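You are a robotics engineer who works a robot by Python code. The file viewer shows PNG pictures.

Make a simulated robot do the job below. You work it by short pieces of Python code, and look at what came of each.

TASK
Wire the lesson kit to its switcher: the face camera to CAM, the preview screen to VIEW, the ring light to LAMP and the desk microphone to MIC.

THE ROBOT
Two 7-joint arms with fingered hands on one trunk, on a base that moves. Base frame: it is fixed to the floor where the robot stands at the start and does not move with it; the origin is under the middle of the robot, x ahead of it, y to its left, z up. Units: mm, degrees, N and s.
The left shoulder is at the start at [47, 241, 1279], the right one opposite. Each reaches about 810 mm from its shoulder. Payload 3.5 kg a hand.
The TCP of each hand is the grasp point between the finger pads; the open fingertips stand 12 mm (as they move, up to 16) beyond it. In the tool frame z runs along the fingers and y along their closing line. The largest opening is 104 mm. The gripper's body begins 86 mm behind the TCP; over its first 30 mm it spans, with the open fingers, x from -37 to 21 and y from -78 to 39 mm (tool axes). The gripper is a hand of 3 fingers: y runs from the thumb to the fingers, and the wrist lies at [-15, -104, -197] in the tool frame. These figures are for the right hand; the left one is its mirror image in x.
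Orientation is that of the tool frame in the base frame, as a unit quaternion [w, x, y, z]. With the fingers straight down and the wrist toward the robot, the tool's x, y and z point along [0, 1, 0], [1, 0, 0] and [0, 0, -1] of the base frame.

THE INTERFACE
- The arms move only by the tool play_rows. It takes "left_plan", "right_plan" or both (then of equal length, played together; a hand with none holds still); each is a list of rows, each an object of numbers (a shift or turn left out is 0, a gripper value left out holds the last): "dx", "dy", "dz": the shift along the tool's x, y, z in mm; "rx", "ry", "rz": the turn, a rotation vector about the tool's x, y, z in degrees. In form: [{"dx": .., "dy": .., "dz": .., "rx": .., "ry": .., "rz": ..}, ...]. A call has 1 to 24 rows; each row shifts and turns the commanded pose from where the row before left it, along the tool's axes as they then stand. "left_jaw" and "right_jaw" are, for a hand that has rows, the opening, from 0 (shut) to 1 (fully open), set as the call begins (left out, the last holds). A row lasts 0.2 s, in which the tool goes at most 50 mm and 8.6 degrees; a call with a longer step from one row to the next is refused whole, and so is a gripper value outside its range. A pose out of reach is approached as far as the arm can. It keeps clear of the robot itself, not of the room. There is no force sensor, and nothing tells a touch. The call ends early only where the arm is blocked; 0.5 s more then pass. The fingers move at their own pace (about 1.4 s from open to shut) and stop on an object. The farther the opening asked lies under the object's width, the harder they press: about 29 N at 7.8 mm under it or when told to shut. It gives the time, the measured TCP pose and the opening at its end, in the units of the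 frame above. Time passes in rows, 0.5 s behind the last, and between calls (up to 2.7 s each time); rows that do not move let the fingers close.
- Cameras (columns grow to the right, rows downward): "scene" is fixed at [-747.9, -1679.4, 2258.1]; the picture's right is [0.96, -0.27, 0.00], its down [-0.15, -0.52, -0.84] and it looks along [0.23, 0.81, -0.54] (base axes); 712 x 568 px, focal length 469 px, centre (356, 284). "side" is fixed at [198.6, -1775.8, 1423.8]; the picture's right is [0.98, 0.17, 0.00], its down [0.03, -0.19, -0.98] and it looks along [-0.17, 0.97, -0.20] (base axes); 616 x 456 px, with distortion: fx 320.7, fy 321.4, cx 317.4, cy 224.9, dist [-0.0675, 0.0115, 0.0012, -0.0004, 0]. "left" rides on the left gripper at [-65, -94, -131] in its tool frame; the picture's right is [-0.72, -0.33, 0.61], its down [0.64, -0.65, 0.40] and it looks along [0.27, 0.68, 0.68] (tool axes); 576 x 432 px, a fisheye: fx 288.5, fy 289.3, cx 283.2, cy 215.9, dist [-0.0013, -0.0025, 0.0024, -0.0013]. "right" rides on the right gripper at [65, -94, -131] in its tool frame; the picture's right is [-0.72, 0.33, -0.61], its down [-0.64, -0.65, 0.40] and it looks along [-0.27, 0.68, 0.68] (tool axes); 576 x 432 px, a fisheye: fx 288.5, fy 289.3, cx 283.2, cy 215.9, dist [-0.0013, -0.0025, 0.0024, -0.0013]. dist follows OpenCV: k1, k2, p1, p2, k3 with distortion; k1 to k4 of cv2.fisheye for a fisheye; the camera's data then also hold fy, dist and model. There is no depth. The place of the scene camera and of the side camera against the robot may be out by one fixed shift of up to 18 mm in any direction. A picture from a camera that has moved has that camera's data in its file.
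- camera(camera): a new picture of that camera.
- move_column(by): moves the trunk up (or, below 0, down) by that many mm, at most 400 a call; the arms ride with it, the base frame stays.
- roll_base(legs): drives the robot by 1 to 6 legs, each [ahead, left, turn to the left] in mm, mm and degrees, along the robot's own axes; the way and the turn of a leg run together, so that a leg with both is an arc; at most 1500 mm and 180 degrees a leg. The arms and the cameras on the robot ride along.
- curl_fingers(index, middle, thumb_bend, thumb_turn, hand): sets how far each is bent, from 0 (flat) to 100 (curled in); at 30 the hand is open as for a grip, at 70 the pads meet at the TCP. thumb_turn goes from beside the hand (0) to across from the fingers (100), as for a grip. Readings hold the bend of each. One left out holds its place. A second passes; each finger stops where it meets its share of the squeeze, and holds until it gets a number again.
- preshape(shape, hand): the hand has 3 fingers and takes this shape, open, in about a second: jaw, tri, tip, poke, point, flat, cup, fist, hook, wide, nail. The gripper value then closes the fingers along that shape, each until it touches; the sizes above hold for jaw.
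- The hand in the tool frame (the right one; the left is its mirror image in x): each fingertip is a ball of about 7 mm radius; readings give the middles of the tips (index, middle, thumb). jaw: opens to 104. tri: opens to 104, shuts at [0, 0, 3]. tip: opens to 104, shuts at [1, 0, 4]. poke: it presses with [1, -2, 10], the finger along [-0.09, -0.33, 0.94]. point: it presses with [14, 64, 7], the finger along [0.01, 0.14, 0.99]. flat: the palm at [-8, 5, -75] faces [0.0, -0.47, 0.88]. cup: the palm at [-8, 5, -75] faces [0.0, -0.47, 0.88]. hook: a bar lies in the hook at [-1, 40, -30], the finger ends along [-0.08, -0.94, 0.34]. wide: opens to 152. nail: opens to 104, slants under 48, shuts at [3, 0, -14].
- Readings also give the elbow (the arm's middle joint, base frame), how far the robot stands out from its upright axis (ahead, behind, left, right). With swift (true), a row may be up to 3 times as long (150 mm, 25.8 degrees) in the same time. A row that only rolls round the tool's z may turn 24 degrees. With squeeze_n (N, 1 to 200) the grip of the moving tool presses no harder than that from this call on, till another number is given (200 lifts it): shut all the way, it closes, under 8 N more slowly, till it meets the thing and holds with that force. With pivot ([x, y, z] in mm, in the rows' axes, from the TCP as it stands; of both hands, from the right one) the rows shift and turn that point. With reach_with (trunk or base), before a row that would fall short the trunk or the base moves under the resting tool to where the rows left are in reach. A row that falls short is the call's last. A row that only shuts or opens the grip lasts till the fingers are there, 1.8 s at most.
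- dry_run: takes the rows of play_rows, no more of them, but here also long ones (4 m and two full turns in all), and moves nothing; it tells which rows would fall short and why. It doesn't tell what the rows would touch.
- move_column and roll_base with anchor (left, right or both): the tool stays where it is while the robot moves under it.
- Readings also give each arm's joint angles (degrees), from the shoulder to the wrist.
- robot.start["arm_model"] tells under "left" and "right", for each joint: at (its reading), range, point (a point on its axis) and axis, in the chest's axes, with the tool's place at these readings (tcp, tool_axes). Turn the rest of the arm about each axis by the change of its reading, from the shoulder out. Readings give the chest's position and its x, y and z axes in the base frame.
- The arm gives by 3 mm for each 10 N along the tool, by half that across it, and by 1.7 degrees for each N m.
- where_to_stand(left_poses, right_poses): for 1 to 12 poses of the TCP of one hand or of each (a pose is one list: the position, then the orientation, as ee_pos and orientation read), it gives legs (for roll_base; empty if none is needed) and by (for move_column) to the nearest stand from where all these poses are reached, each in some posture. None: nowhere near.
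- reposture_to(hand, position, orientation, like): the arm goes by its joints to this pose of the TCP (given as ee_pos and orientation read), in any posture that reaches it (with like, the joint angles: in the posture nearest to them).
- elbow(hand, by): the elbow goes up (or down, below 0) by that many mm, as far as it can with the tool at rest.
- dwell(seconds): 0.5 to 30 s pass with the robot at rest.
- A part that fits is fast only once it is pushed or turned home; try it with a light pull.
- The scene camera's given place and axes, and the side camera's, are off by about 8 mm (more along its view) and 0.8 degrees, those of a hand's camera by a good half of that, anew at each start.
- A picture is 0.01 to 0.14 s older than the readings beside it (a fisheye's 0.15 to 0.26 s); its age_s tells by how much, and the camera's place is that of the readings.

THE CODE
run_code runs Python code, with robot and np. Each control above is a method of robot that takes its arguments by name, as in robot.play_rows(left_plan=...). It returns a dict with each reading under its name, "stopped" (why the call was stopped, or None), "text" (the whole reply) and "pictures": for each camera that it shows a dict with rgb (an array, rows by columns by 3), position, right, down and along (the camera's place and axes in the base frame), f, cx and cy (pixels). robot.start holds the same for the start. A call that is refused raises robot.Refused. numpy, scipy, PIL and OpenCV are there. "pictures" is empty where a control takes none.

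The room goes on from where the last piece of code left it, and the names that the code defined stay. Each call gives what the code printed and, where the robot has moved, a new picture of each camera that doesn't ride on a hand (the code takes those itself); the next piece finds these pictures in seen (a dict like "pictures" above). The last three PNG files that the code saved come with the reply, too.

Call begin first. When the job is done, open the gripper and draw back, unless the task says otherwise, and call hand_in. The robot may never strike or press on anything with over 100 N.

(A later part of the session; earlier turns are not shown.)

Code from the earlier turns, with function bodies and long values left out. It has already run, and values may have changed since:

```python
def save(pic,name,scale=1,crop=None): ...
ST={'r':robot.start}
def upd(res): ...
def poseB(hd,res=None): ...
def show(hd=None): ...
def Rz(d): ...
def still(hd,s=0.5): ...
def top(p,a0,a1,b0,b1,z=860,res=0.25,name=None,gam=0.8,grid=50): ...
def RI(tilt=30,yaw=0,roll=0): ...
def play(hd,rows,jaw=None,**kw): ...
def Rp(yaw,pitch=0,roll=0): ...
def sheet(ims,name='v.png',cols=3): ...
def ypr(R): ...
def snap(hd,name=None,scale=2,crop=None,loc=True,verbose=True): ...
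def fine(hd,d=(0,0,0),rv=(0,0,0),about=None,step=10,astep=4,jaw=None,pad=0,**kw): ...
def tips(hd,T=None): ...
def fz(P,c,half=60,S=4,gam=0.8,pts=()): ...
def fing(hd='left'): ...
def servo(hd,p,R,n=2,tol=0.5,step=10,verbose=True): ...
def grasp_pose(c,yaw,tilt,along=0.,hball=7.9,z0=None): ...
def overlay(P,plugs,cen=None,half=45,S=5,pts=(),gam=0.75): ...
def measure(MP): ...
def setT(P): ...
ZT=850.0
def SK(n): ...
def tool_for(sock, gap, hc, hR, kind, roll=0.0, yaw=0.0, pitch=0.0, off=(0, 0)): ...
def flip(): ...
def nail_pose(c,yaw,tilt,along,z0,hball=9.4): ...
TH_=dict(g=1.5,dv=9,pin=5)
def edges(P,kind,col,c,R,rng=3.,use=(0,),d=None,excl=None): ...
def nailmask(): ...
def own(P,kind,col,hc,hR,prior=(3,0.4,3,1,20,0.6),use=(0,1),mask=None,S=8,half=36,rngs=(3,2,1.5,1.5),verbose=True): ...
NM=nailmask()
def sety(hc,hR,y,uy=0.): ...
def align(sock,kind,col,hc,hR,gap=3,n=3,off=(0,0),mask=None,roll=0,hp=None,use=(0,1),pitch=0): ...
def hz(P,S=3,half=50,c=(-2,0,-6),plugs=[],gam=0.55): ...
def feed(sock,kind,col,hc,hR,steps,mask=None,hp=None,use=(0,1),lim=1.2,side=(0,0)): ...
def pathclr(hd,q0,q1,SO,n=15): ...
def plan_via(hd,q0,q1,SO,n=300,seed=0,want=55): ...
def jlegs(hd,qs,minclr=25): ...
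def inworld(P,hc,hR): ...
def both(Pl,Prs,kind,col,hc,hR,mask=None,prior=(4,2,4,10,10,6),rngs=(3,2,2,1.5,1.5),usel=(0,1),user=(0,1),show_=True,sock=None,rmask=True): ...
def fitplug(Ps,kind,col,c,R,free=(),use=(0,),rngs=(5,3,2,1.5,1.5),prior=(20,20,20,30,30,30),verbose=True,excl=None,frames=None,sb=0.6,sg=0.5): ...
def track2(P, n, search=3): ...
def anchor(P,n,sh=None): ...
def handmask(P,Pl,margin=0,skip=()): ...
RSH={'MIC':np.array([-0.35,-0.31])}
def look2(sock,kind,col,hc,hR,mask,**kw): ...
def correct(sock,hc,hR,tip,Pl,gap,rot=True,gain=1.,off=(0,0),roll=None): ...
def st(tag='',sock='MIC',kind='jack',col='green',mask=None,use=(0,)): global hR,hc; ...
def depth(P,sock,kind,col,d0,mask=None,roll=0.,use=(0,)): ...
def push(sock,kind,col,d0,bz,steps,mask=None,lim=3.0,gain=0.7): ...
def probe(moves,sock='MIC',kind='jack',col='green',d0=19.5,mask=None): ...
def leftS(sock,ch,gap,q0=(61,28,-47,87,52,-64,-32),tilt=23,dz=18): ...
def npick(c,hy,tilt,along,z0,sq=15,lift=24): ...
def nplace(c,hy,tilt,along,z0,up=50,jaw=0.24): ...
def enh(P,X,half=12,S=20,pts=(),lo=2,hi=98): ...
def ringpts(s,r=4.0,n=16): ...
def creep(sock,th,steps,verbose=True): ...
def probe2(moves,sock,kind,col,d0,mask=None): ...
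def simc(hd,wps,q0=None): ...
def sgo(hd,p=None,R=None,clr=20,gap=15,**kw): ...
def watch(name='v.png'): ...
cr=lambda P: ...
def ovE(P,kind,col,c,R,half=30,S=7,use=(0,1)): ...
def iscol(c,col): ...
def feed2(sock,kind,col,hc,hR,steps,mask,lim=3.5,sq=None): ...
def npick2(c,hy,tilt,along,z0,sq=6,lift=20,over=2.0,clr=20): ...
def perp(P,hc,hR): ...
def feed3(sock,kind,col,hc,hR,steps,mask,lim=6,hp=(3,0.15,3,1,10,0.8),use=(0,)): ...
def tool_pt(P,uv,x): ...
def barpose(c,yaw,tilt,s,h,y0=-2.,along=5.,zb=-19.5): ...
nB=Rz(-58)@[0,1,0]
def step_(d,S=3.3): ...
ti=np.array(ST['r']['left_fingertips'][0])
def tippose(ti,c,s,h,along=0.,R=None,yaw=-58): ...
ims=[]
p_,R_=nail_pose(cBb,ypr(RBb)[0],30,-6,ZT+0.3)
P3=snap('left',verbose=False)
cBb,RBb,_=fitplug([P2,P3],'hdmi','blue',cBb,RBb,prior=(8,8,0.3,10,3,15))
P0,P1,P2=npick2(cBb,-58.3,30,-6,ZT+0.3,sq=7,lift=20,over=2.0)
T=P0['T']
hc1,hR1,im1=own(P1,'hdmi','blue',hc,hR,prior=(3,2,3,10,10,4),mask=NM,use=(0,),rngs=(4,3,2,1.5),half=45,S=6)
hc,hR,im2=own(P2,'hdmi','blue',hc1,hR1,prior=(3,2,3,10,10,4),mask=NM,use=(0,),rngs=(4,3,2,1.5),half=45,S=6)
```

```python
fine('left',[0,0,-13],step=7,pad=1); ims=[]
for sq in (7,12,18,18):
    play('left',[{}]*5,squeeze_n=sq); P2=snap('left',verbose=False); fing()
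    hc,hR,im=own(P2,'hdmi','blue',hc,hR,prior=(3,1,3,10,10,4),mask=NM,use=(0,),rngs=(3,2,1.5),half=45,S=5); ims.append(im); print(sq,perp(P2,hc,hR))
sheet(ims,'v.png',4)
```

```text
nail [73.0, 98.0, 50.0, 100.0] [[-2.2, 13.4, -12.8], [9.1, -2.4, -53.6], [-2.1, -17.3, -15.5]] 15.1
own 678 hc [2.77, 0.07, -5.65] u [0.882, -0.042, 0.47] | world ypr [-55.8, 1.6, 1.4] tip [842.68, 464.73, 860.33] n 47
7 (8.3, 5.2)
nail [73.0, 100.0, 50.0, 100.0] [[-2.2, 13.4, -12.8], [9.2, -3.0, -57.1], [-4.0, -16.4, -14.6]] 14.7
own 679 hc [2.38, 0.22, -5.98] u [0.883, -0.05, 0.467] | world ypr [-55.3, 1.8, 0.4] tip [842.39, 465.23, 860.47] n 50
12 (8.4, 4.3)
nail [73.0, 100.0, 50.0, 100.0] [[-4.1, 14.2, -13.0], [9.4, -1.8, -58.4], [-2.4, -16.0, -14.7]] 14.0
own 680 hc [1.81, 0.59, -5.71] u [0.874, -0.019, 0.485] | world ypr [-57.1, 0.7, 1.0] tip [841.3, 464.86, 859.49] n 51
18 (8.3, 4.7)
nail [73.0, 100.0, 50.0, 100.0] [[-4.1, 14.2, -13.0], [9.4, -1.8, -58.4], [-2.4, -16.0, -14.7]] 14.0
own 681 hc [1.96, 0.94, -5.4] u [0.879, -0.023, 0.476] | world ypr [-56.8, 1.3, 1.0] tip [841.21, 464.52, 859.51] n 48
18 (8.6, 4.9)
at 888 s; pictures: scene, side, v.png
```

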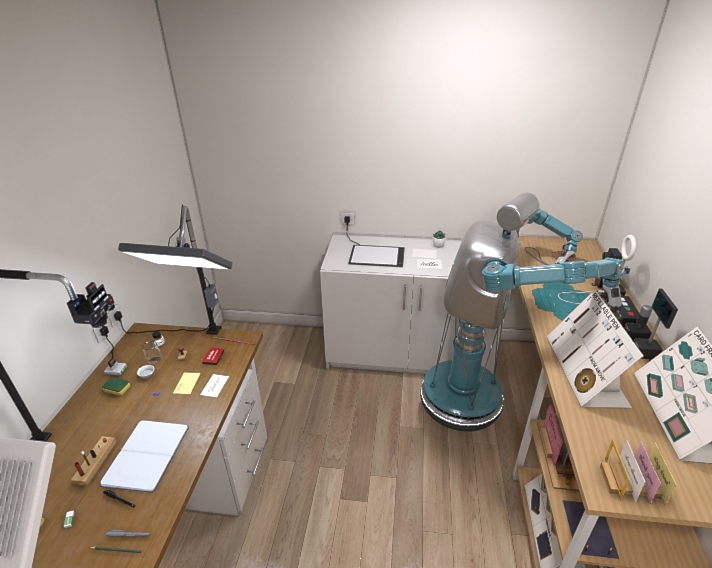

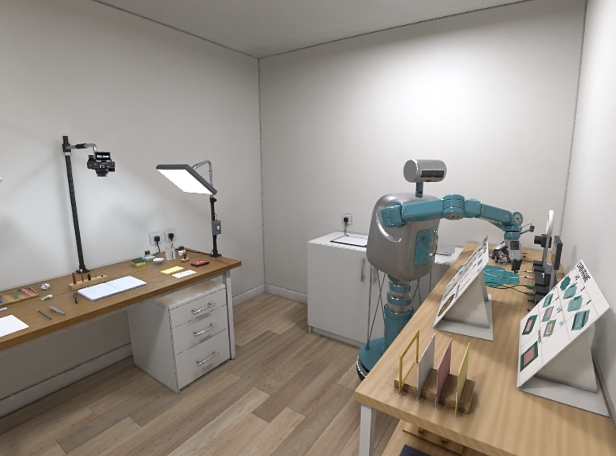

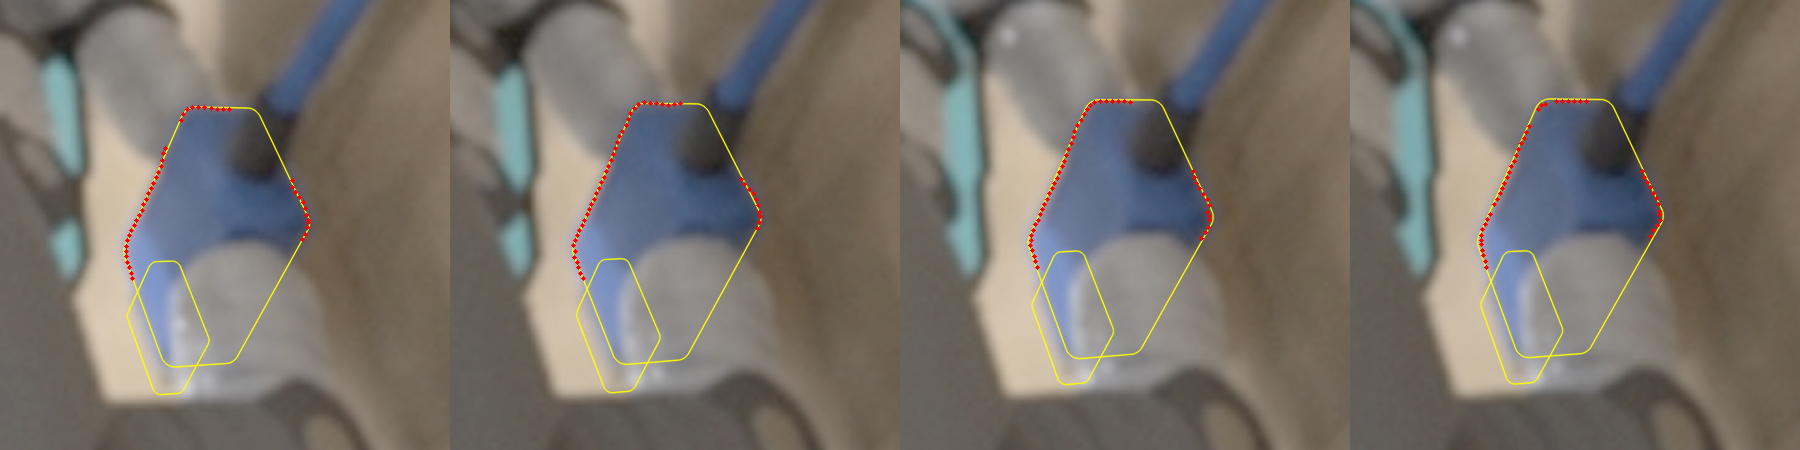

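```python
play('left',[{}],squeeze_n=12)
wps=[(np.array([828,484,895.]),RI(30,-58)),(np.array([790,380,900.]),RI(30,-58)),(np.array([780,260,900.]),RI(30,-45)),(np.array([810,180,900.]),RI(30,-18)),(np.array([880,165,895.]),RI(30,0))]
print(simc('left',wps))
ims=[]
for p,R in wps:
    sgo('left',p,R,step=15,astep=3); P2=snap('left',verbose=False)
    hc,hR,im=own(P2,'hdmi','blue',hc,hR,prior=(3,1,3,10,10,4),mask=NM,use=(0,),rngs=(3,2,1.5),half=45,S=4); ims.append(im); print(ST['r']['left_width'],perp(P2,hc,hR))
    if ST['r']['left_width']<10: break
sheet(ims,'v.png',5); save(P2,'l.png',2); show('left')
```

```text
(0.02579734207345039, (95, 'sw', 11), np.float64(70.7354454726853), array([  96.5,   45.4, -103.3,  113.2,   50.3,  -38. ,    1. ]))
own 682 hc [2.64, 0.84, -5.08] u [0.891, -0.063, 0.449] | world ypr [-54.4, 3.1, 0.5] tip [839.88, 465.22, 900.92] n 46
13.9 (8.6, 5.4)
own 683 hc [2.81, 0.74, -4.89] u [0.89, -0.071, 0.449] | world ypr [-54.0, 3.2, 1.5] tip [802.6, 360.74, 904.93] n 47
13.9 (8.8, 5.5)
own 684 hc [2.63, 0.65, -5.01] u [0.889, -0.069, 0.454] | world ypr [-41.3, 2.8, 2.3] tip [797.79, 245.13, 906.65] n 52
14.0 (8.6, 5.4)
own 685 hc [2.82, 0.54, -4.8] u [0.885, -0.055, 0.463] | world ypr [-14.8, 2.5, 1.8] tip [831.29, 173.96, 906.03] n 49
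14.0 (9.1, 5.8)
own 686 hc [2.85, 0.77, -5.37] u [0.911, -0.027, 0.411] | world ypr [1.7, 5.8, 1.7] tip [904.5, 165.74, 900.44] n 48
14.0 (8.6, 5.8)
left B [882.2 166.  892.8] x [0.864, 0.004, 0.503] y [0.003, -1.0, 0.002] z [0.503, -0.0, -0.864] w 14.0 J [100.8, 44.4, -109.0, 112.7, 49.0, -34.9, 4.8] elbow [ 733.4  527.3 1155.7]
t 899.1 baseB [326.  185.9] hdg -13.7 chest [ 382.6  172.3 1163.2] tilt 9.5 [-258.0, 496.0]
at 899 s; pictures: scene, side, v.png, l.png
```

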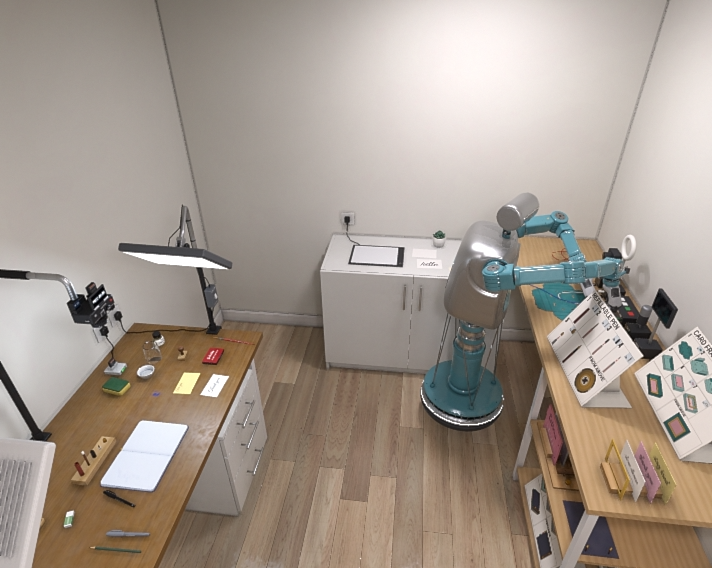

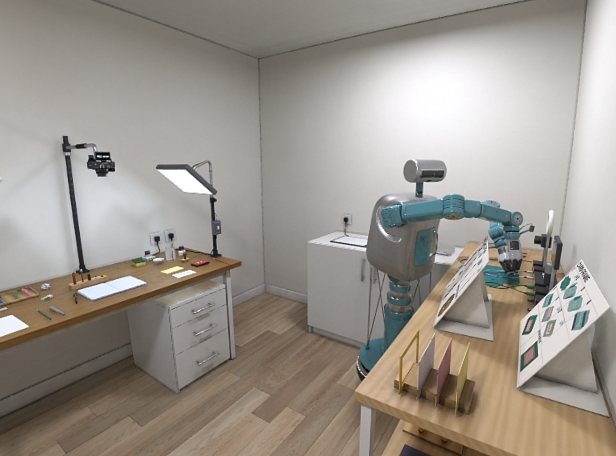

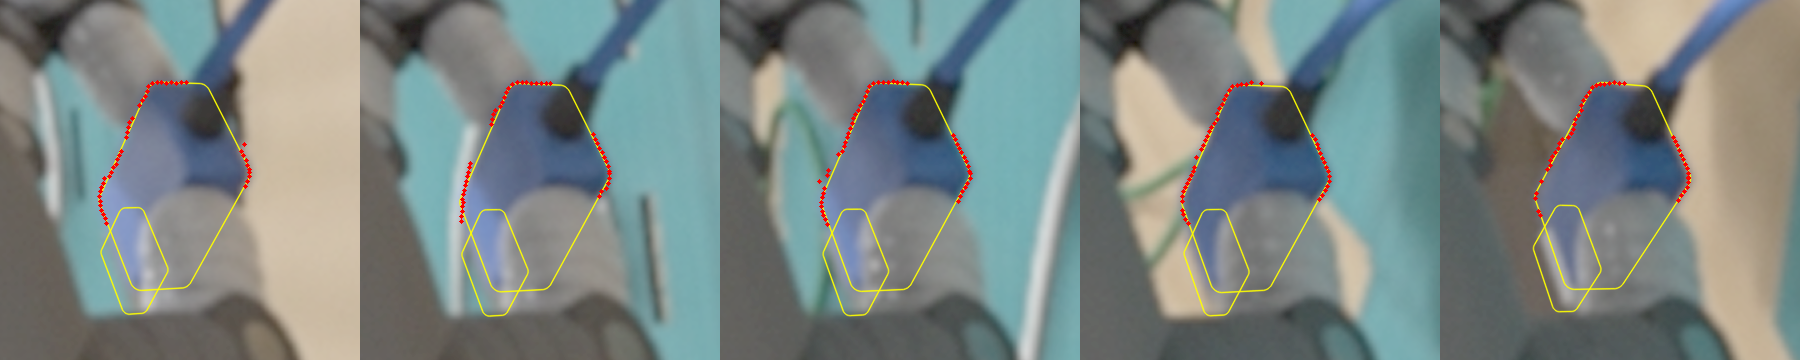

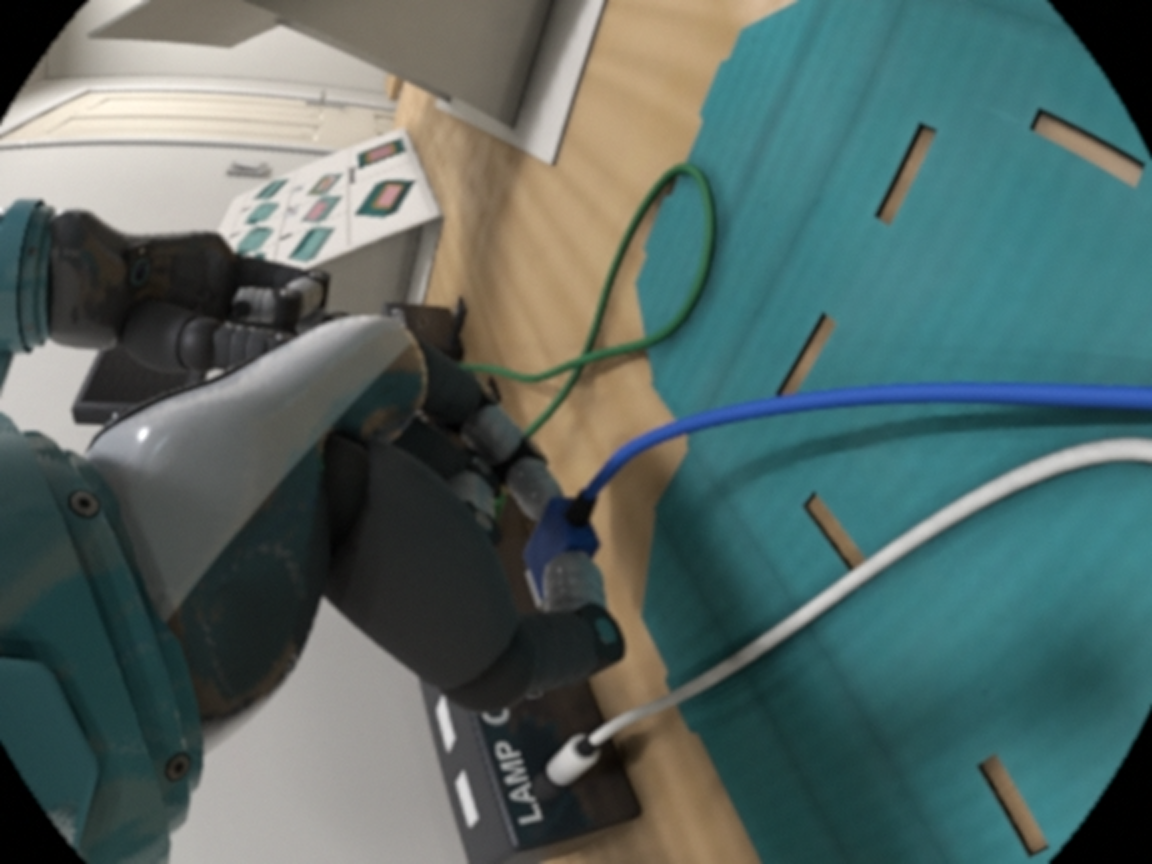

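```python
RSH['CAM']=np.zeros(2)
hc,hR,ims,tip,Pl,Pr=look2('CAM','hdmi','blue',hc,hR,NM,prior=(2,1,2,10,10,3))
sheet(ims,'v.png',2)
T=Pl['T']; pts=[T[0]+T[1]@np.array([-3,y,z]) for y in (-20,-30,-40,-50,-60) for z in (0,-10,-20,-30,-40)]
sheet([overlay(Pl,[],cen=T[0]+T[1]@np.array([0,-25,-15.]),half=85,S=5,gam=0.5,pts=pts),overlay(Pr,[],cen=T[0]+T[1]@np.array([0,0,-15.]),half=85,S=5,gam=0.6,pts=[])],'w.png',2)
```

```text
both t 899.1 hc [1.29, -1.5, -8.46] u [0.917, -0.03, 0.397] | ypr [1.9, 6.7, 1.8] tip [-74.96, 2.64, 22.9] [46, 55] w 14.0
at 899 s; pictures: v.png, w.png
```

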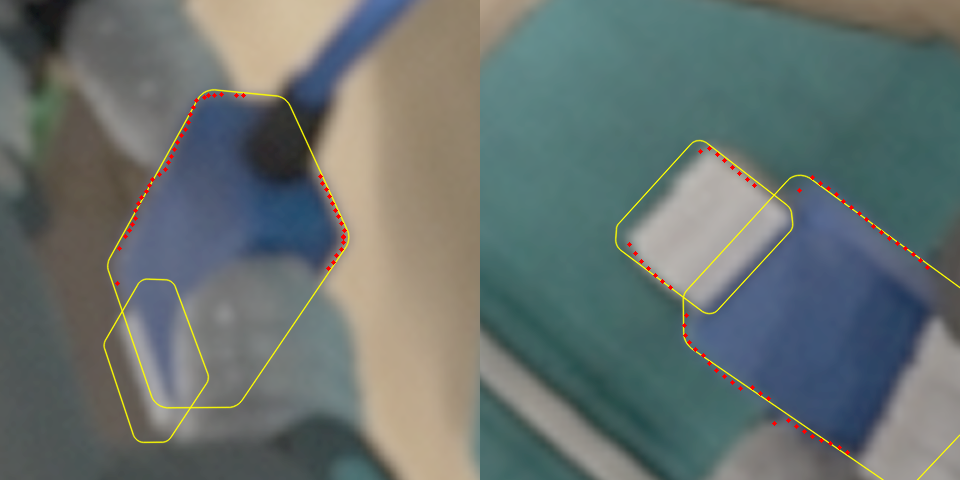

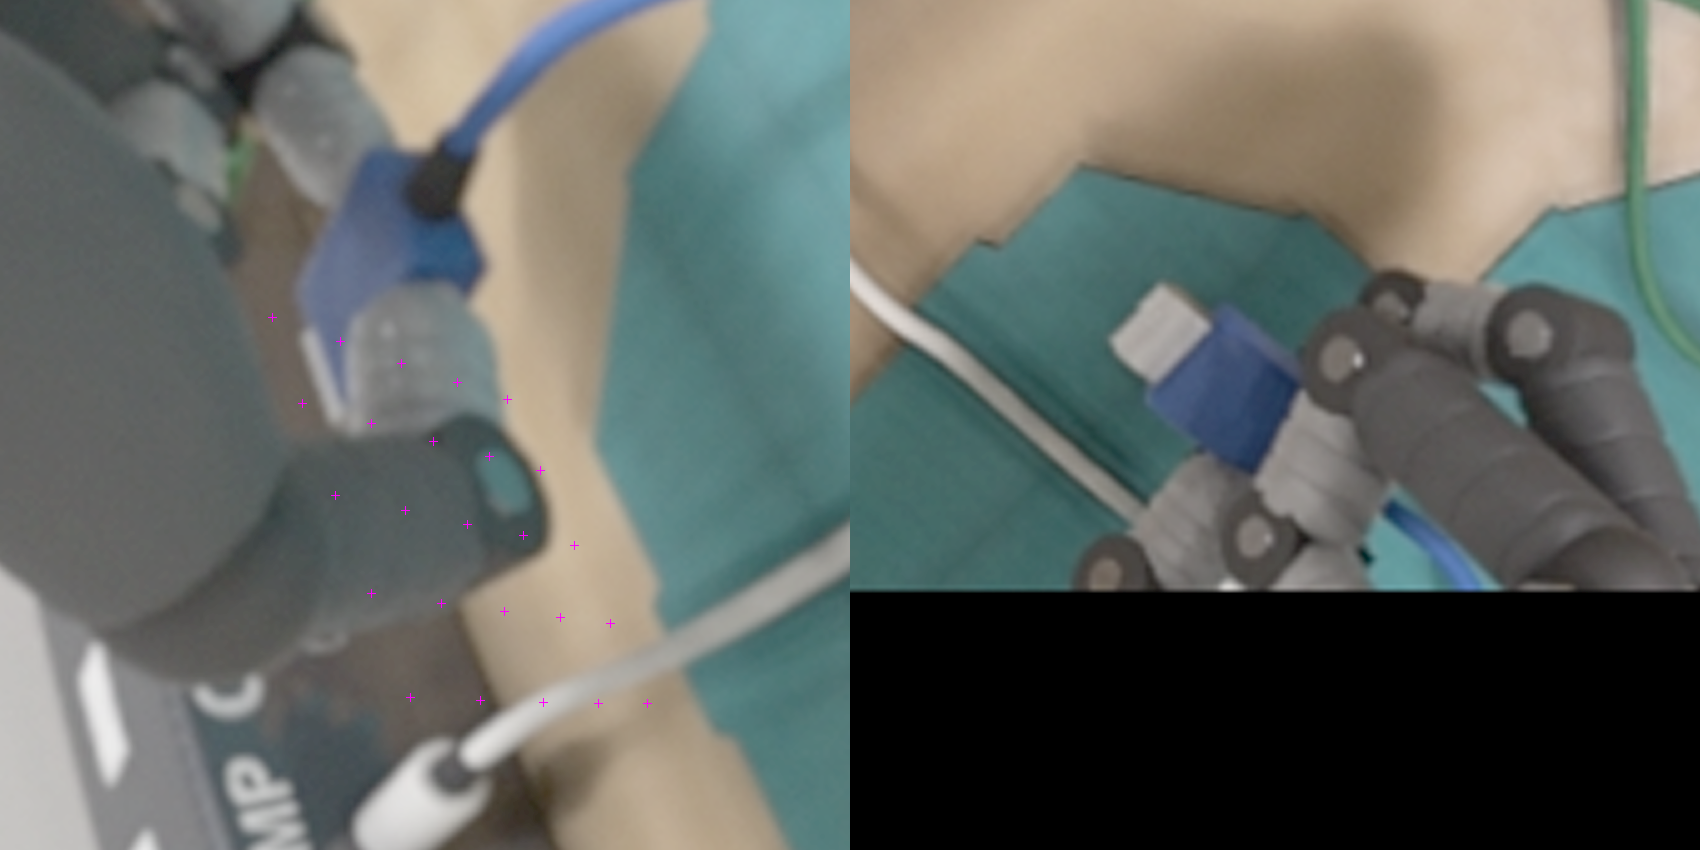

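```python
sheet([top(Pr,840,1000,50,260,z=851,res=0.25,grid=20),top(Pl,840,1000,50,260,z=851,res=0.25,grid=20)],'v.png',2); save(Pr,'r.png',2)
```

```text
at 899 s; pictures: v.png, r.png
```

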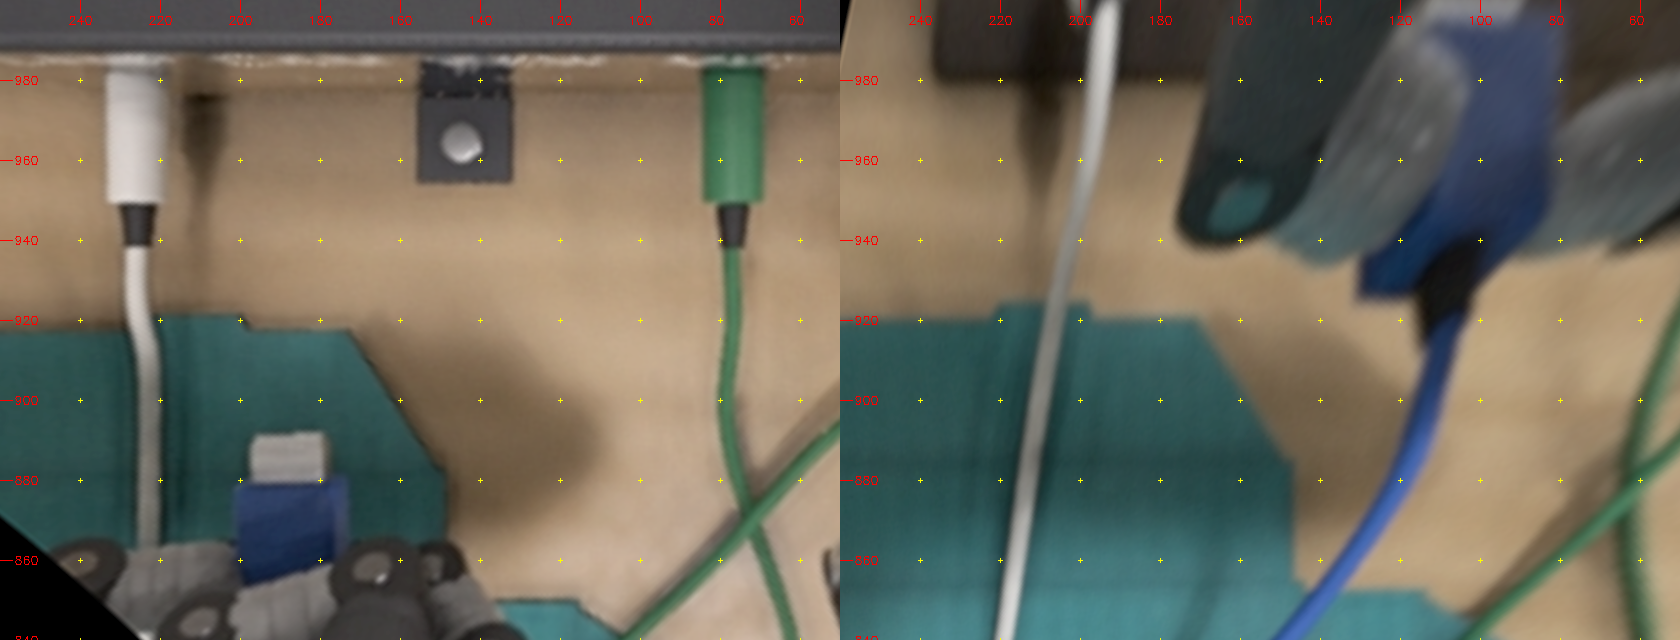

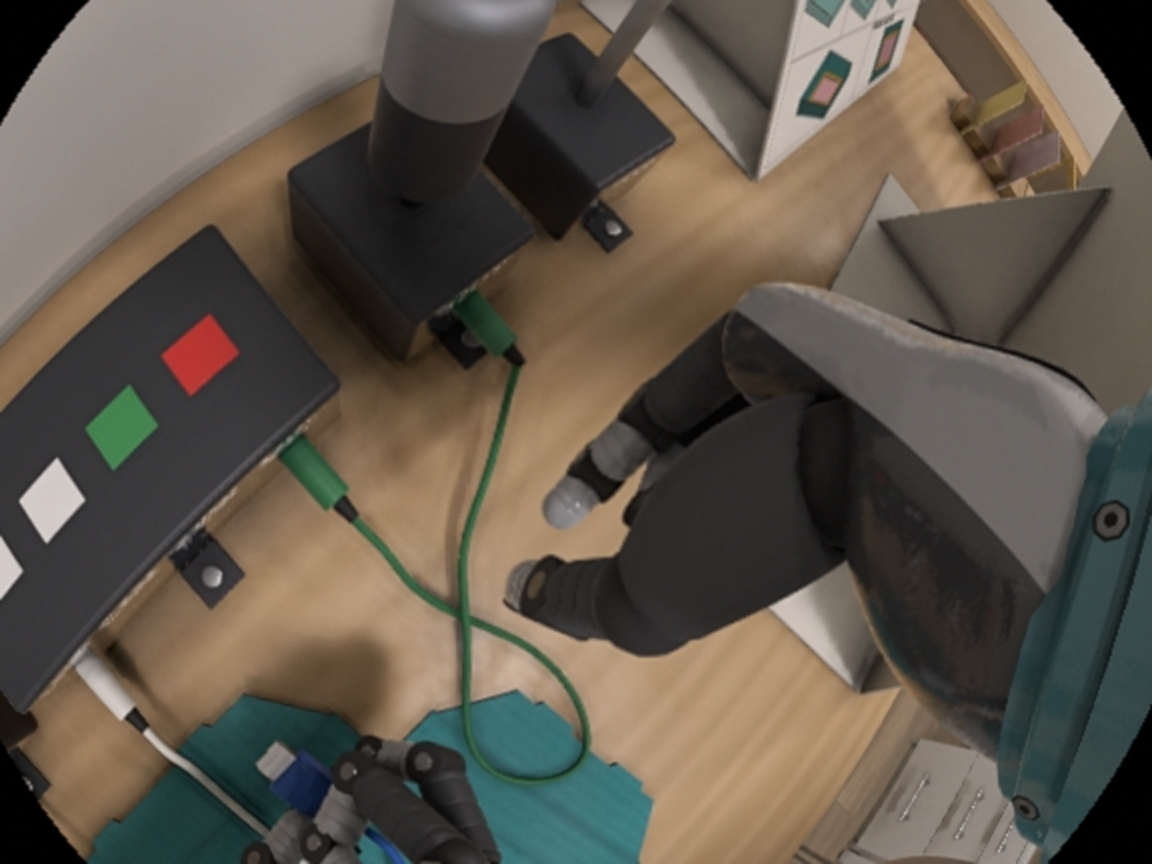

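```python
hcm=np.array([2.3,0,-6.3]); Rt=RI(25,-8); pt=np.array([918,135,855.8])-Rt@hcm
print(simc('left',[(pt+[0,0,20],Rt),(pt,Rt)]))
sgo('left',pt+[0,0,20],Rt,step=12,astep=3); P1=servo('left',pt+[0,0,6],Rt,n=1,step=8,verbose=False); P1=servo('left',pt,Rt,n=1,step=4); fing(); print(tips('left',P1['T']).round(1))
play('left',[{}],jaw=0.31); still('left'); P2=snap('left',verbose=False); fine('left',[0,0,30],step=10,pad=1); P3=snap('left',verbose=False); Pr=snap('right',verbose=False)
sheet([hz(p,S=3.5,half=65) for p in (P1,P2,P3)]+[fz(Pr,[918,135,856],half=65,S=3.5)],'v.png',4)
```

```text
(0.02161786360305408, (51, 'sw', 11), np.float64(47.62557588903526), array([  95.8,   34.8, -108.5,   90.2,   84. ,  -25.8,  -34.1]))
  servo err [0.2, 0.77, -6.66] [0.1, -0.14, 0.14] 2
  servo err [0.01, -0.41, -0.3] [0.07, 0.35, 0.08] 2
nail [73.0, 100.0, 50.0, 100.0] [[-3.0, 13.8, -13.0], [8.7, -2.2, -57.9], [-2.4, -16.0, -15.4]] 14.0
[[908.4 122.8 859.9]
 [902.1 139.9 905.5]
 [912.1 152.4 862.3]]
at 905 s; pictures: scene, side, v.png
```

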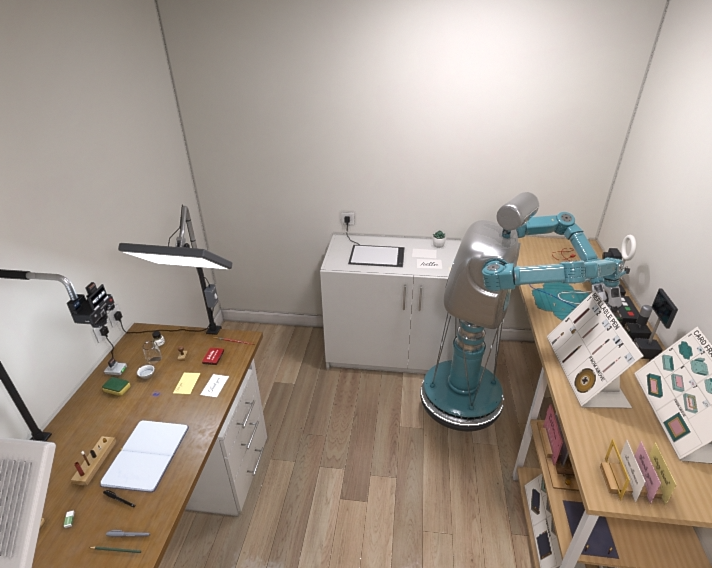

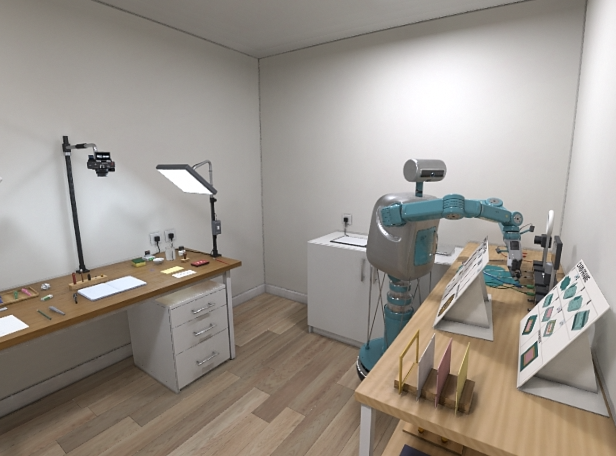

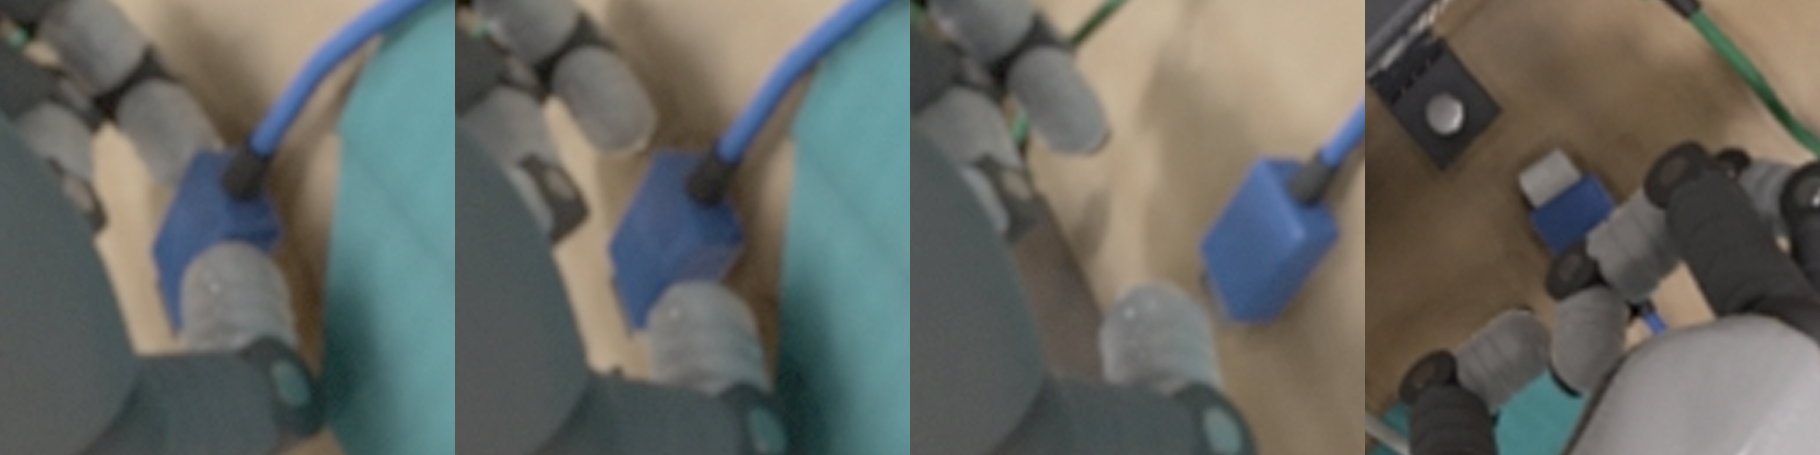

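```python
p0,R0=poseB('left'); sgo('left',p0+[-20,45,45],R0,step=20)
Pr=snap('right',verbose=False); anchor(Pr,'CAM',np.zeros(2)); Pr['ex']=None; P3['ex']=None
upd(robot.preshape(shape='tip',hand='left')); play('left',[{}],jaw=0.28); still('left'); fing()
cBb,RBb,_=fitplug([P3,Pr],'hdmi','blue',[918,135,855.7],Rp(-8,0,0),prior=(8,8,3,10,10,15))
p_,R_=grasp_pose(cBb,ypr(RBb)[0],28,along=-6.5,hball=7.9,z0=850.4)
sgo('left',p_+[0,0,25],R_,step=20); P4=snap('left',verbose=False); P4['ex']=None
cBb2,RBb2,_=fitplug([P3,P4],'hdmi','blue',cBb,RBb,prior=(8,8,0.3,10,3,15))
sheet([overlay(P3,[('hdmi',cBb,RBb)],half=50,S=5,gam=0.55),overlay(Pr,[('hdmi',cBb,RBb)],half=25,S=10,gam=0.55),overlay(P4,[('hdmi',cBb2,RBb2)],half=50,S=5,gam=0.55)],'v.png',3)
```

```text
tip [59.0, 93.0, 60.0, 100.0] [[-1.0, 21.9, 3.6], [9.0, -4.1, -47.4], [-0.4, -22.6, 4.7]] 28.3
hdmi blue c [916.53, 137.29, 855.94] ypr [-8.7, -0.5, -1.1] n [81, 65] med px 0.1 sd [0.1, 0.06, 0.09, 1.33, 0.61, 0.38] {} bias [-0.3, -0.2]
hdmi blue c [916.59, 137.39, 855.86] ypr [-8.4, -0.2, -0.2] n [81, 71] med px 0.24 sd [0.28, 0.28, 0.29, 1.24, 0.64, 0.52] {} bias [-0.2, -0.4]
at 911 s; pictures: scene, side, v.png
```

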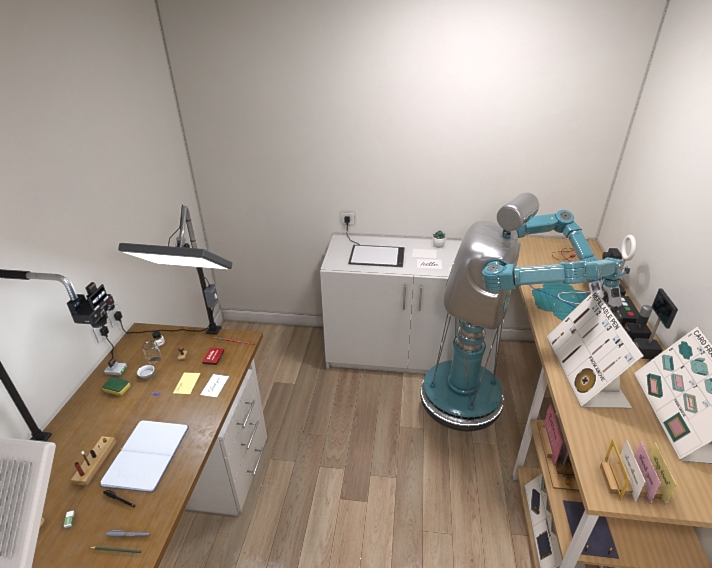

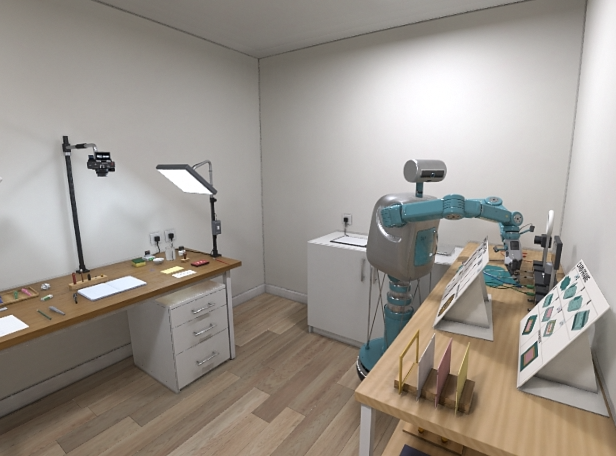

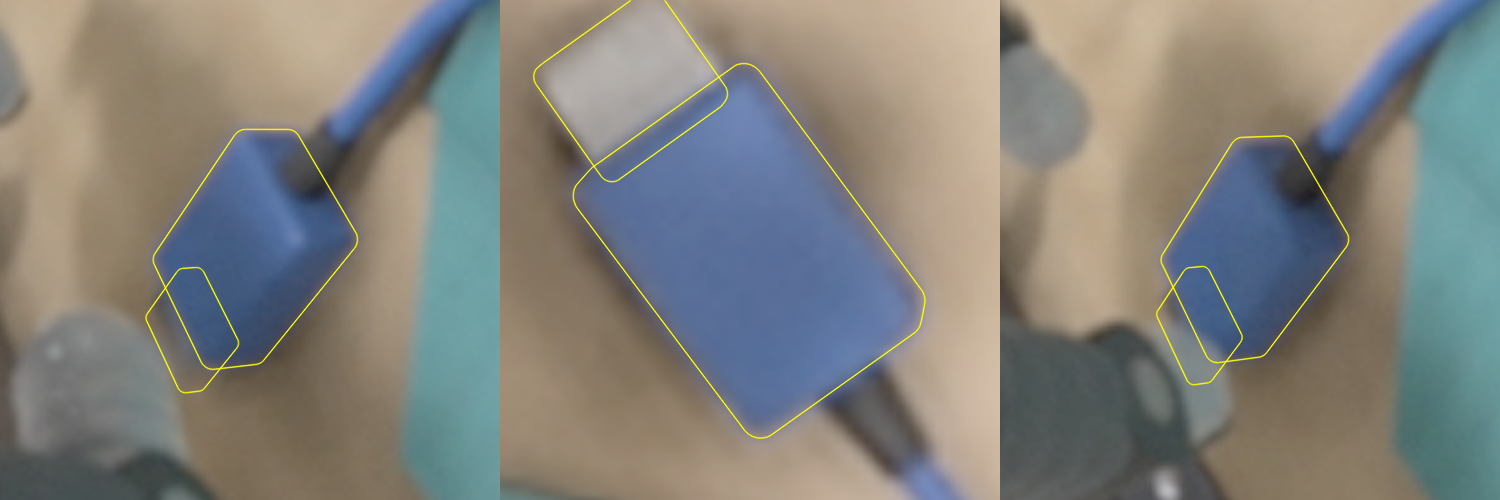

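```python
def tpick(c,hy,tilt,along,z0=850.4,sq=10,lift=20,over=1.2,clr=20):
    p_,R_=grasp_pose(c,hy,tilt,along=along,hball=7.9,z0=z0)
    if np.linalg.norm(poseB('left')[0]-(p_+[0,0,25]))>6: sgo('left',p_+[0,0,25],R_,step=25,clr=clr)
    servo('left',p_+[0,0,12],R_,n=1,verbose=False); P=servo('left',p_+[0,0,3],R_,n=1,verbose=False); zc=P['T'][0][2]-p_[2]
    for i in range(2):
        dz=-(zc+over)/(2-i); fine('left',[0,0,dz],step=3,pad=1); zc+=dz; P=snap('left',verbose=False); t_=tips('left',P['T'])[[0,2]]
        print('cmd',round(zc,1),'is',(P['T'][0]-p_).round(1).tolist(),'tips z',t_[:,2].round(1).tolist(),len(P['obs']))
    play('left',[{}],jaw=0.,squeeze_n=sq); still('left'); fing(); P1=snap('left',verbose=False)
    fine('left',[0,0,lift],step=7,pad=1); P2=snap('left',verbose=False); fing()
    return P,P1,P2
P0,P1,P2=tpick(cBb,-8.5,28,-6.5,lift=22)
T=P0['T']; hc=T[1].T@(cBb-T[0]); hR=T[1].T@Rp(-8.5,0,0); print(hc.round(1))
hc,hR,ims,tip,Pl,Pr=look2('CAM','hdmi','blue',hc,hR,None,prior=(2,1,2,10,10,3)); print(perp(Pl,hc,hR))
sheet([hz(P0,S=5,half=48),hz(P1,S=5,half=48)]+ims,'v.png',4)
```

```text
cmd 0.9 is [1.0, 0.8, 0.9] tips z [858.8, 860.2] 2
cmd -1.2 is [0.4, -0.1, 0.6] tips z [860.1, 862.0] 2
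tip [64.0, 100.0, 63.0, 100.0] [[-1.3, 15.2, 3.8], [8.3, -2.0, -59.5], [-0.5, -14.7, 2.5]] 18.2
tip [63.0, 100.0, 63.0, 100.0] [[-0.1, 14.4, 4.0], [7.9, -2.5, -56.7], [0.5, -15.2, 2.4]] 17.9
[ 3.6 -0.6  9. ]
both t 916.9 hc [4.54, 0.13, 10.89] u [0.891, -0.024, 0.454] | ypr [-7.2, 0.9, -0.7] tip [-36.32, -31.08, -5.82] [47, 81] w 17.9
(7.3, 4.9)
at 917 s; pictures: scene, side, v.png
```

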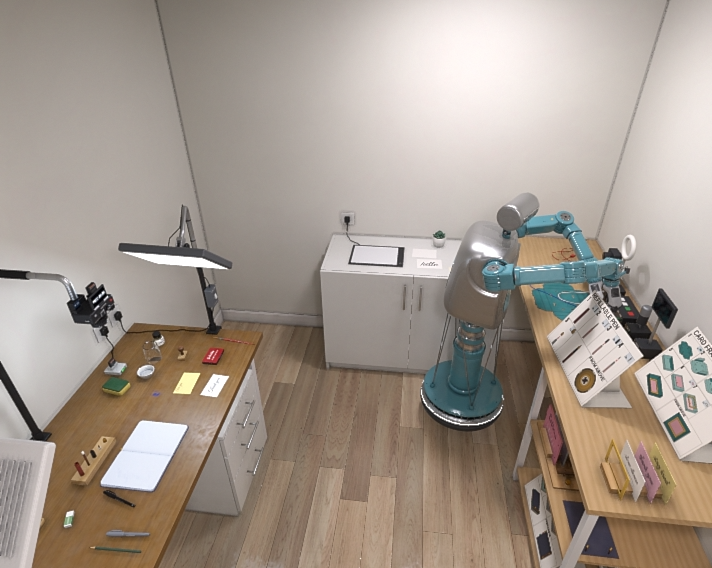

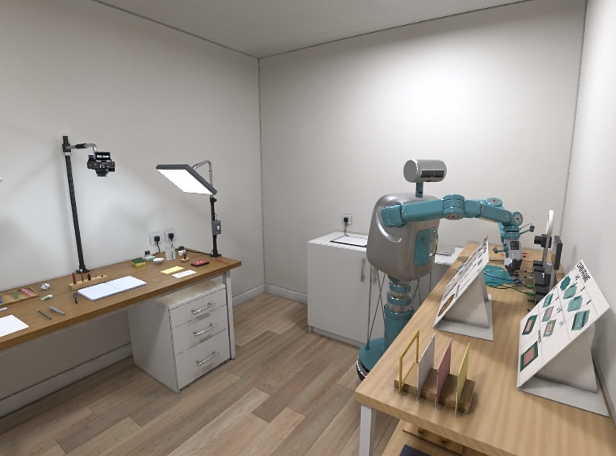

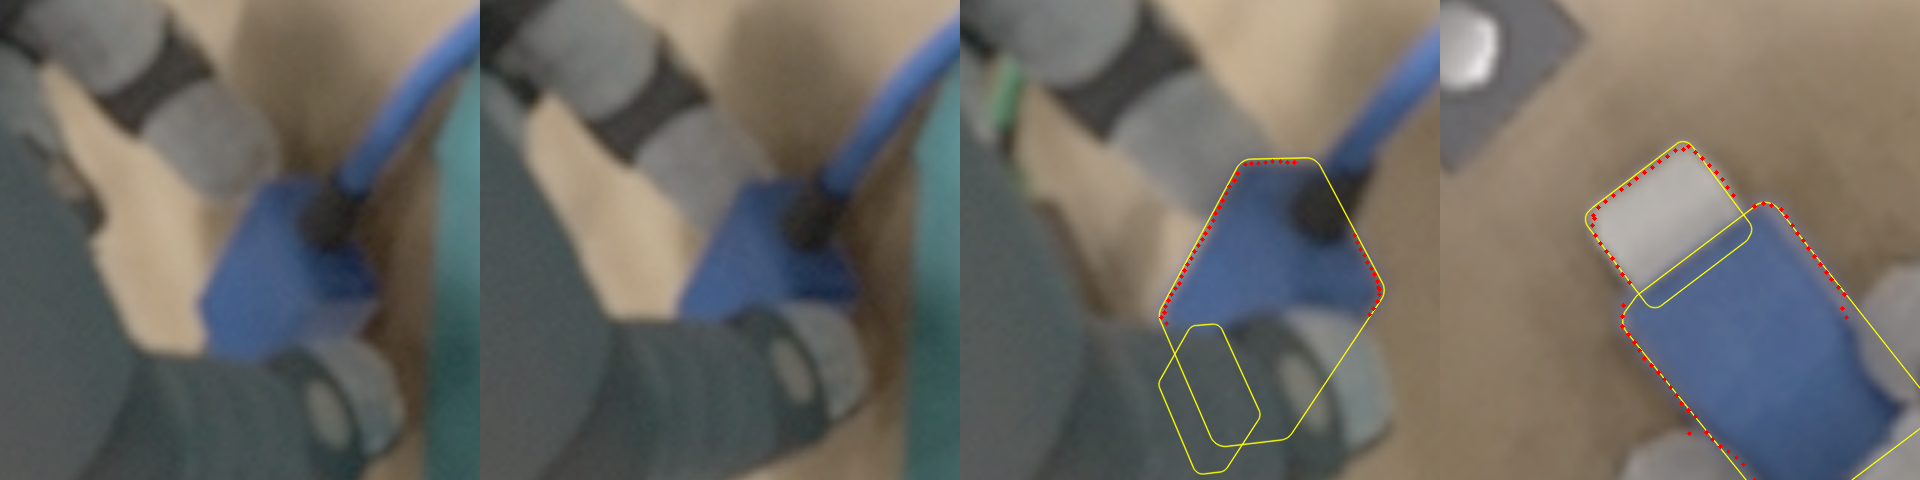

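```python
pt,Rt=tool_for('CAM',25,hc,hR,'hdmi'); print(simc('left',[(pt,Rt),(pt+[35,0,0],Rt)]))
sgo('left',pt,Rt,step=10,astep=3); pt,Rt=tool_for('CAM',10,hc,hR,'hdmi'); servo('left',pt,Rt,n=1,step=6)
hc,hR,ims,tip,Pl,Pr=look2('CAM','hdmi','blue',hc,hR,None,prior=(2,1,2,10,10,3)); print(perp(Pl,hc,hR))
def slot(s,w=14.5,h=5.): 
    return [SK(s)+[0,y,z] for y in np.linspace(-w/2,w/2,7) for z in (-h/2,h/2)]
sheet(ims+[enh(Pr,SK('CAM')+[-5,0,0],half=30,S=8,pts=slot('CAM'))],'v.png',3); save(Pl,'l.png',2)
```

```text
(0.008024838410545044, (20, 'sw', 11), np.float64(57.04157186359177), array([ 104.7,   37.2, -114.1,   91. ,   84.2,  -25.7,  -27.6]))
  servo err [15.33, 2.07, 0.83] [0.07, 0.18, 0.11] 3
  servo err [0.1, -1.39, 0.11] [0.16, -0.18, -0.01] 2
both t 919.2 hc [3.64, 0.03, 9.64] u [0.917, -0.026, 0.397] | ypr [-0.0, 3.4, 1.4] tip [-11.53, 1.54, 1.99] [41, 66] w 17.9
(5.7, 4.5)
at 919 s; pictures: scene, side, v.png, l.png
```

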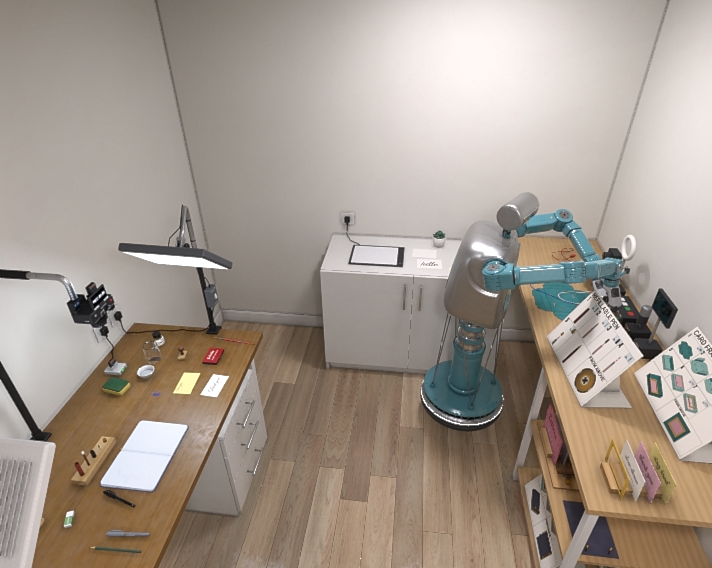

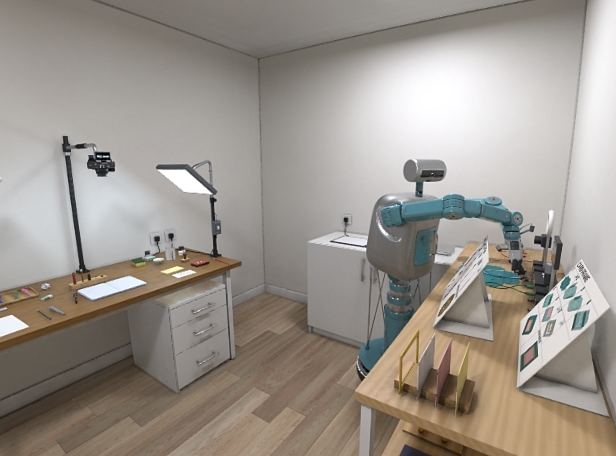

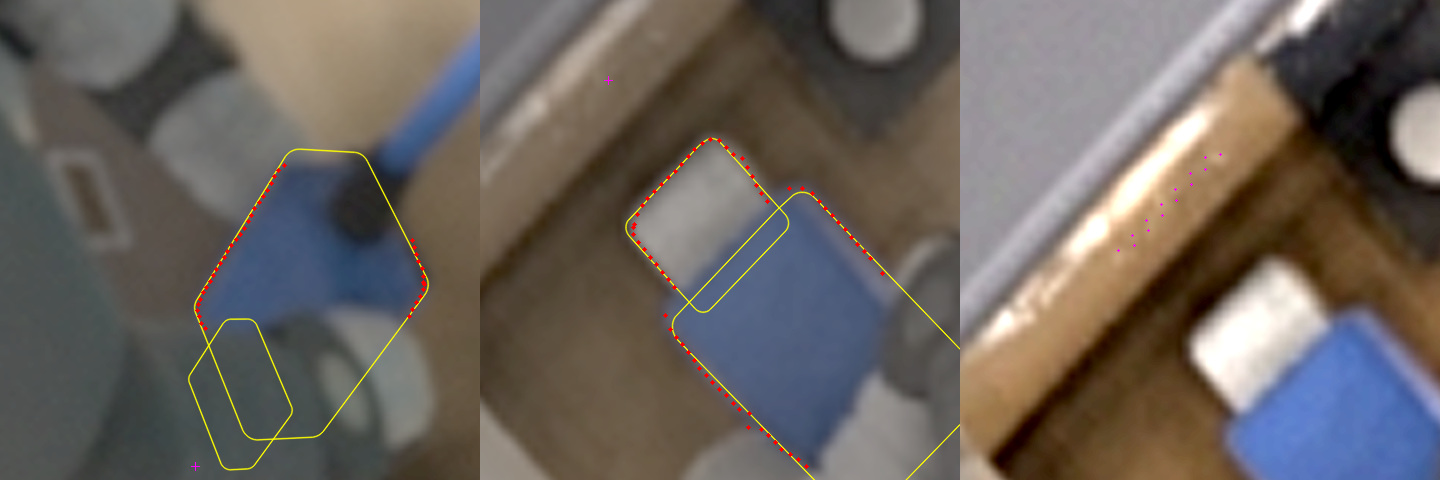

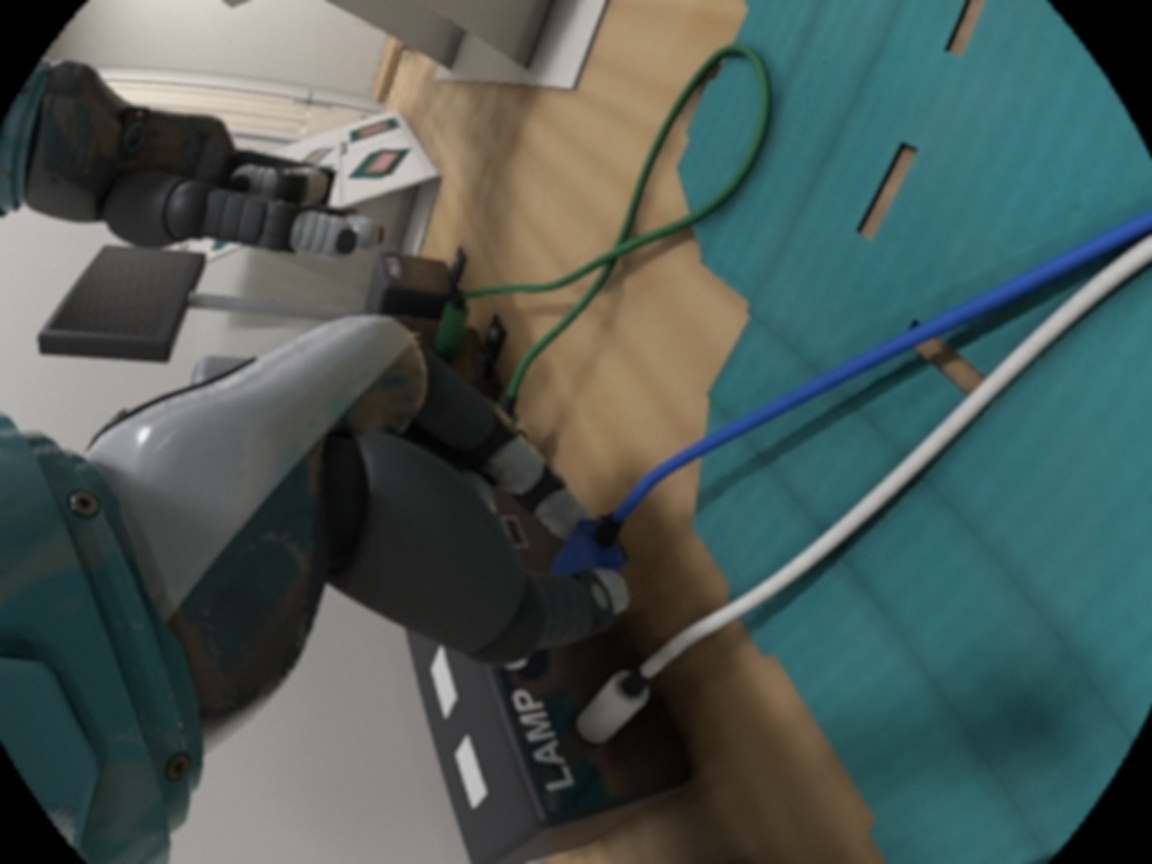

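```python
print(TH_); print([o if isinstance(o,str) else o[0] for o in Pl['obs']], [o if isinstance(o,str) else o[0] for o in Pr['obs']])
sheet([enh(Pl,SK('VIEW'),half=16,S=16,pts=slot('VIEW')),enh(Pl,Pl['T'][0]+Pl['T'][1]@hc,half=32,S=8),enh(Pl,SK('LAMP')-[14,0,0],half=32,S=8,pts=ringpts('LAMP',6)+[p-[28.2,0,0] for p in ringpts('LAMP',6)])],'v.png',3)
```

```text
{'g': 1.5, 'dv': 9, 'pin': 5}
['wLAMP', 'btn0'] ['btn1', 'btn2', 'btn3']
at 919 s; pictures: v.png
```

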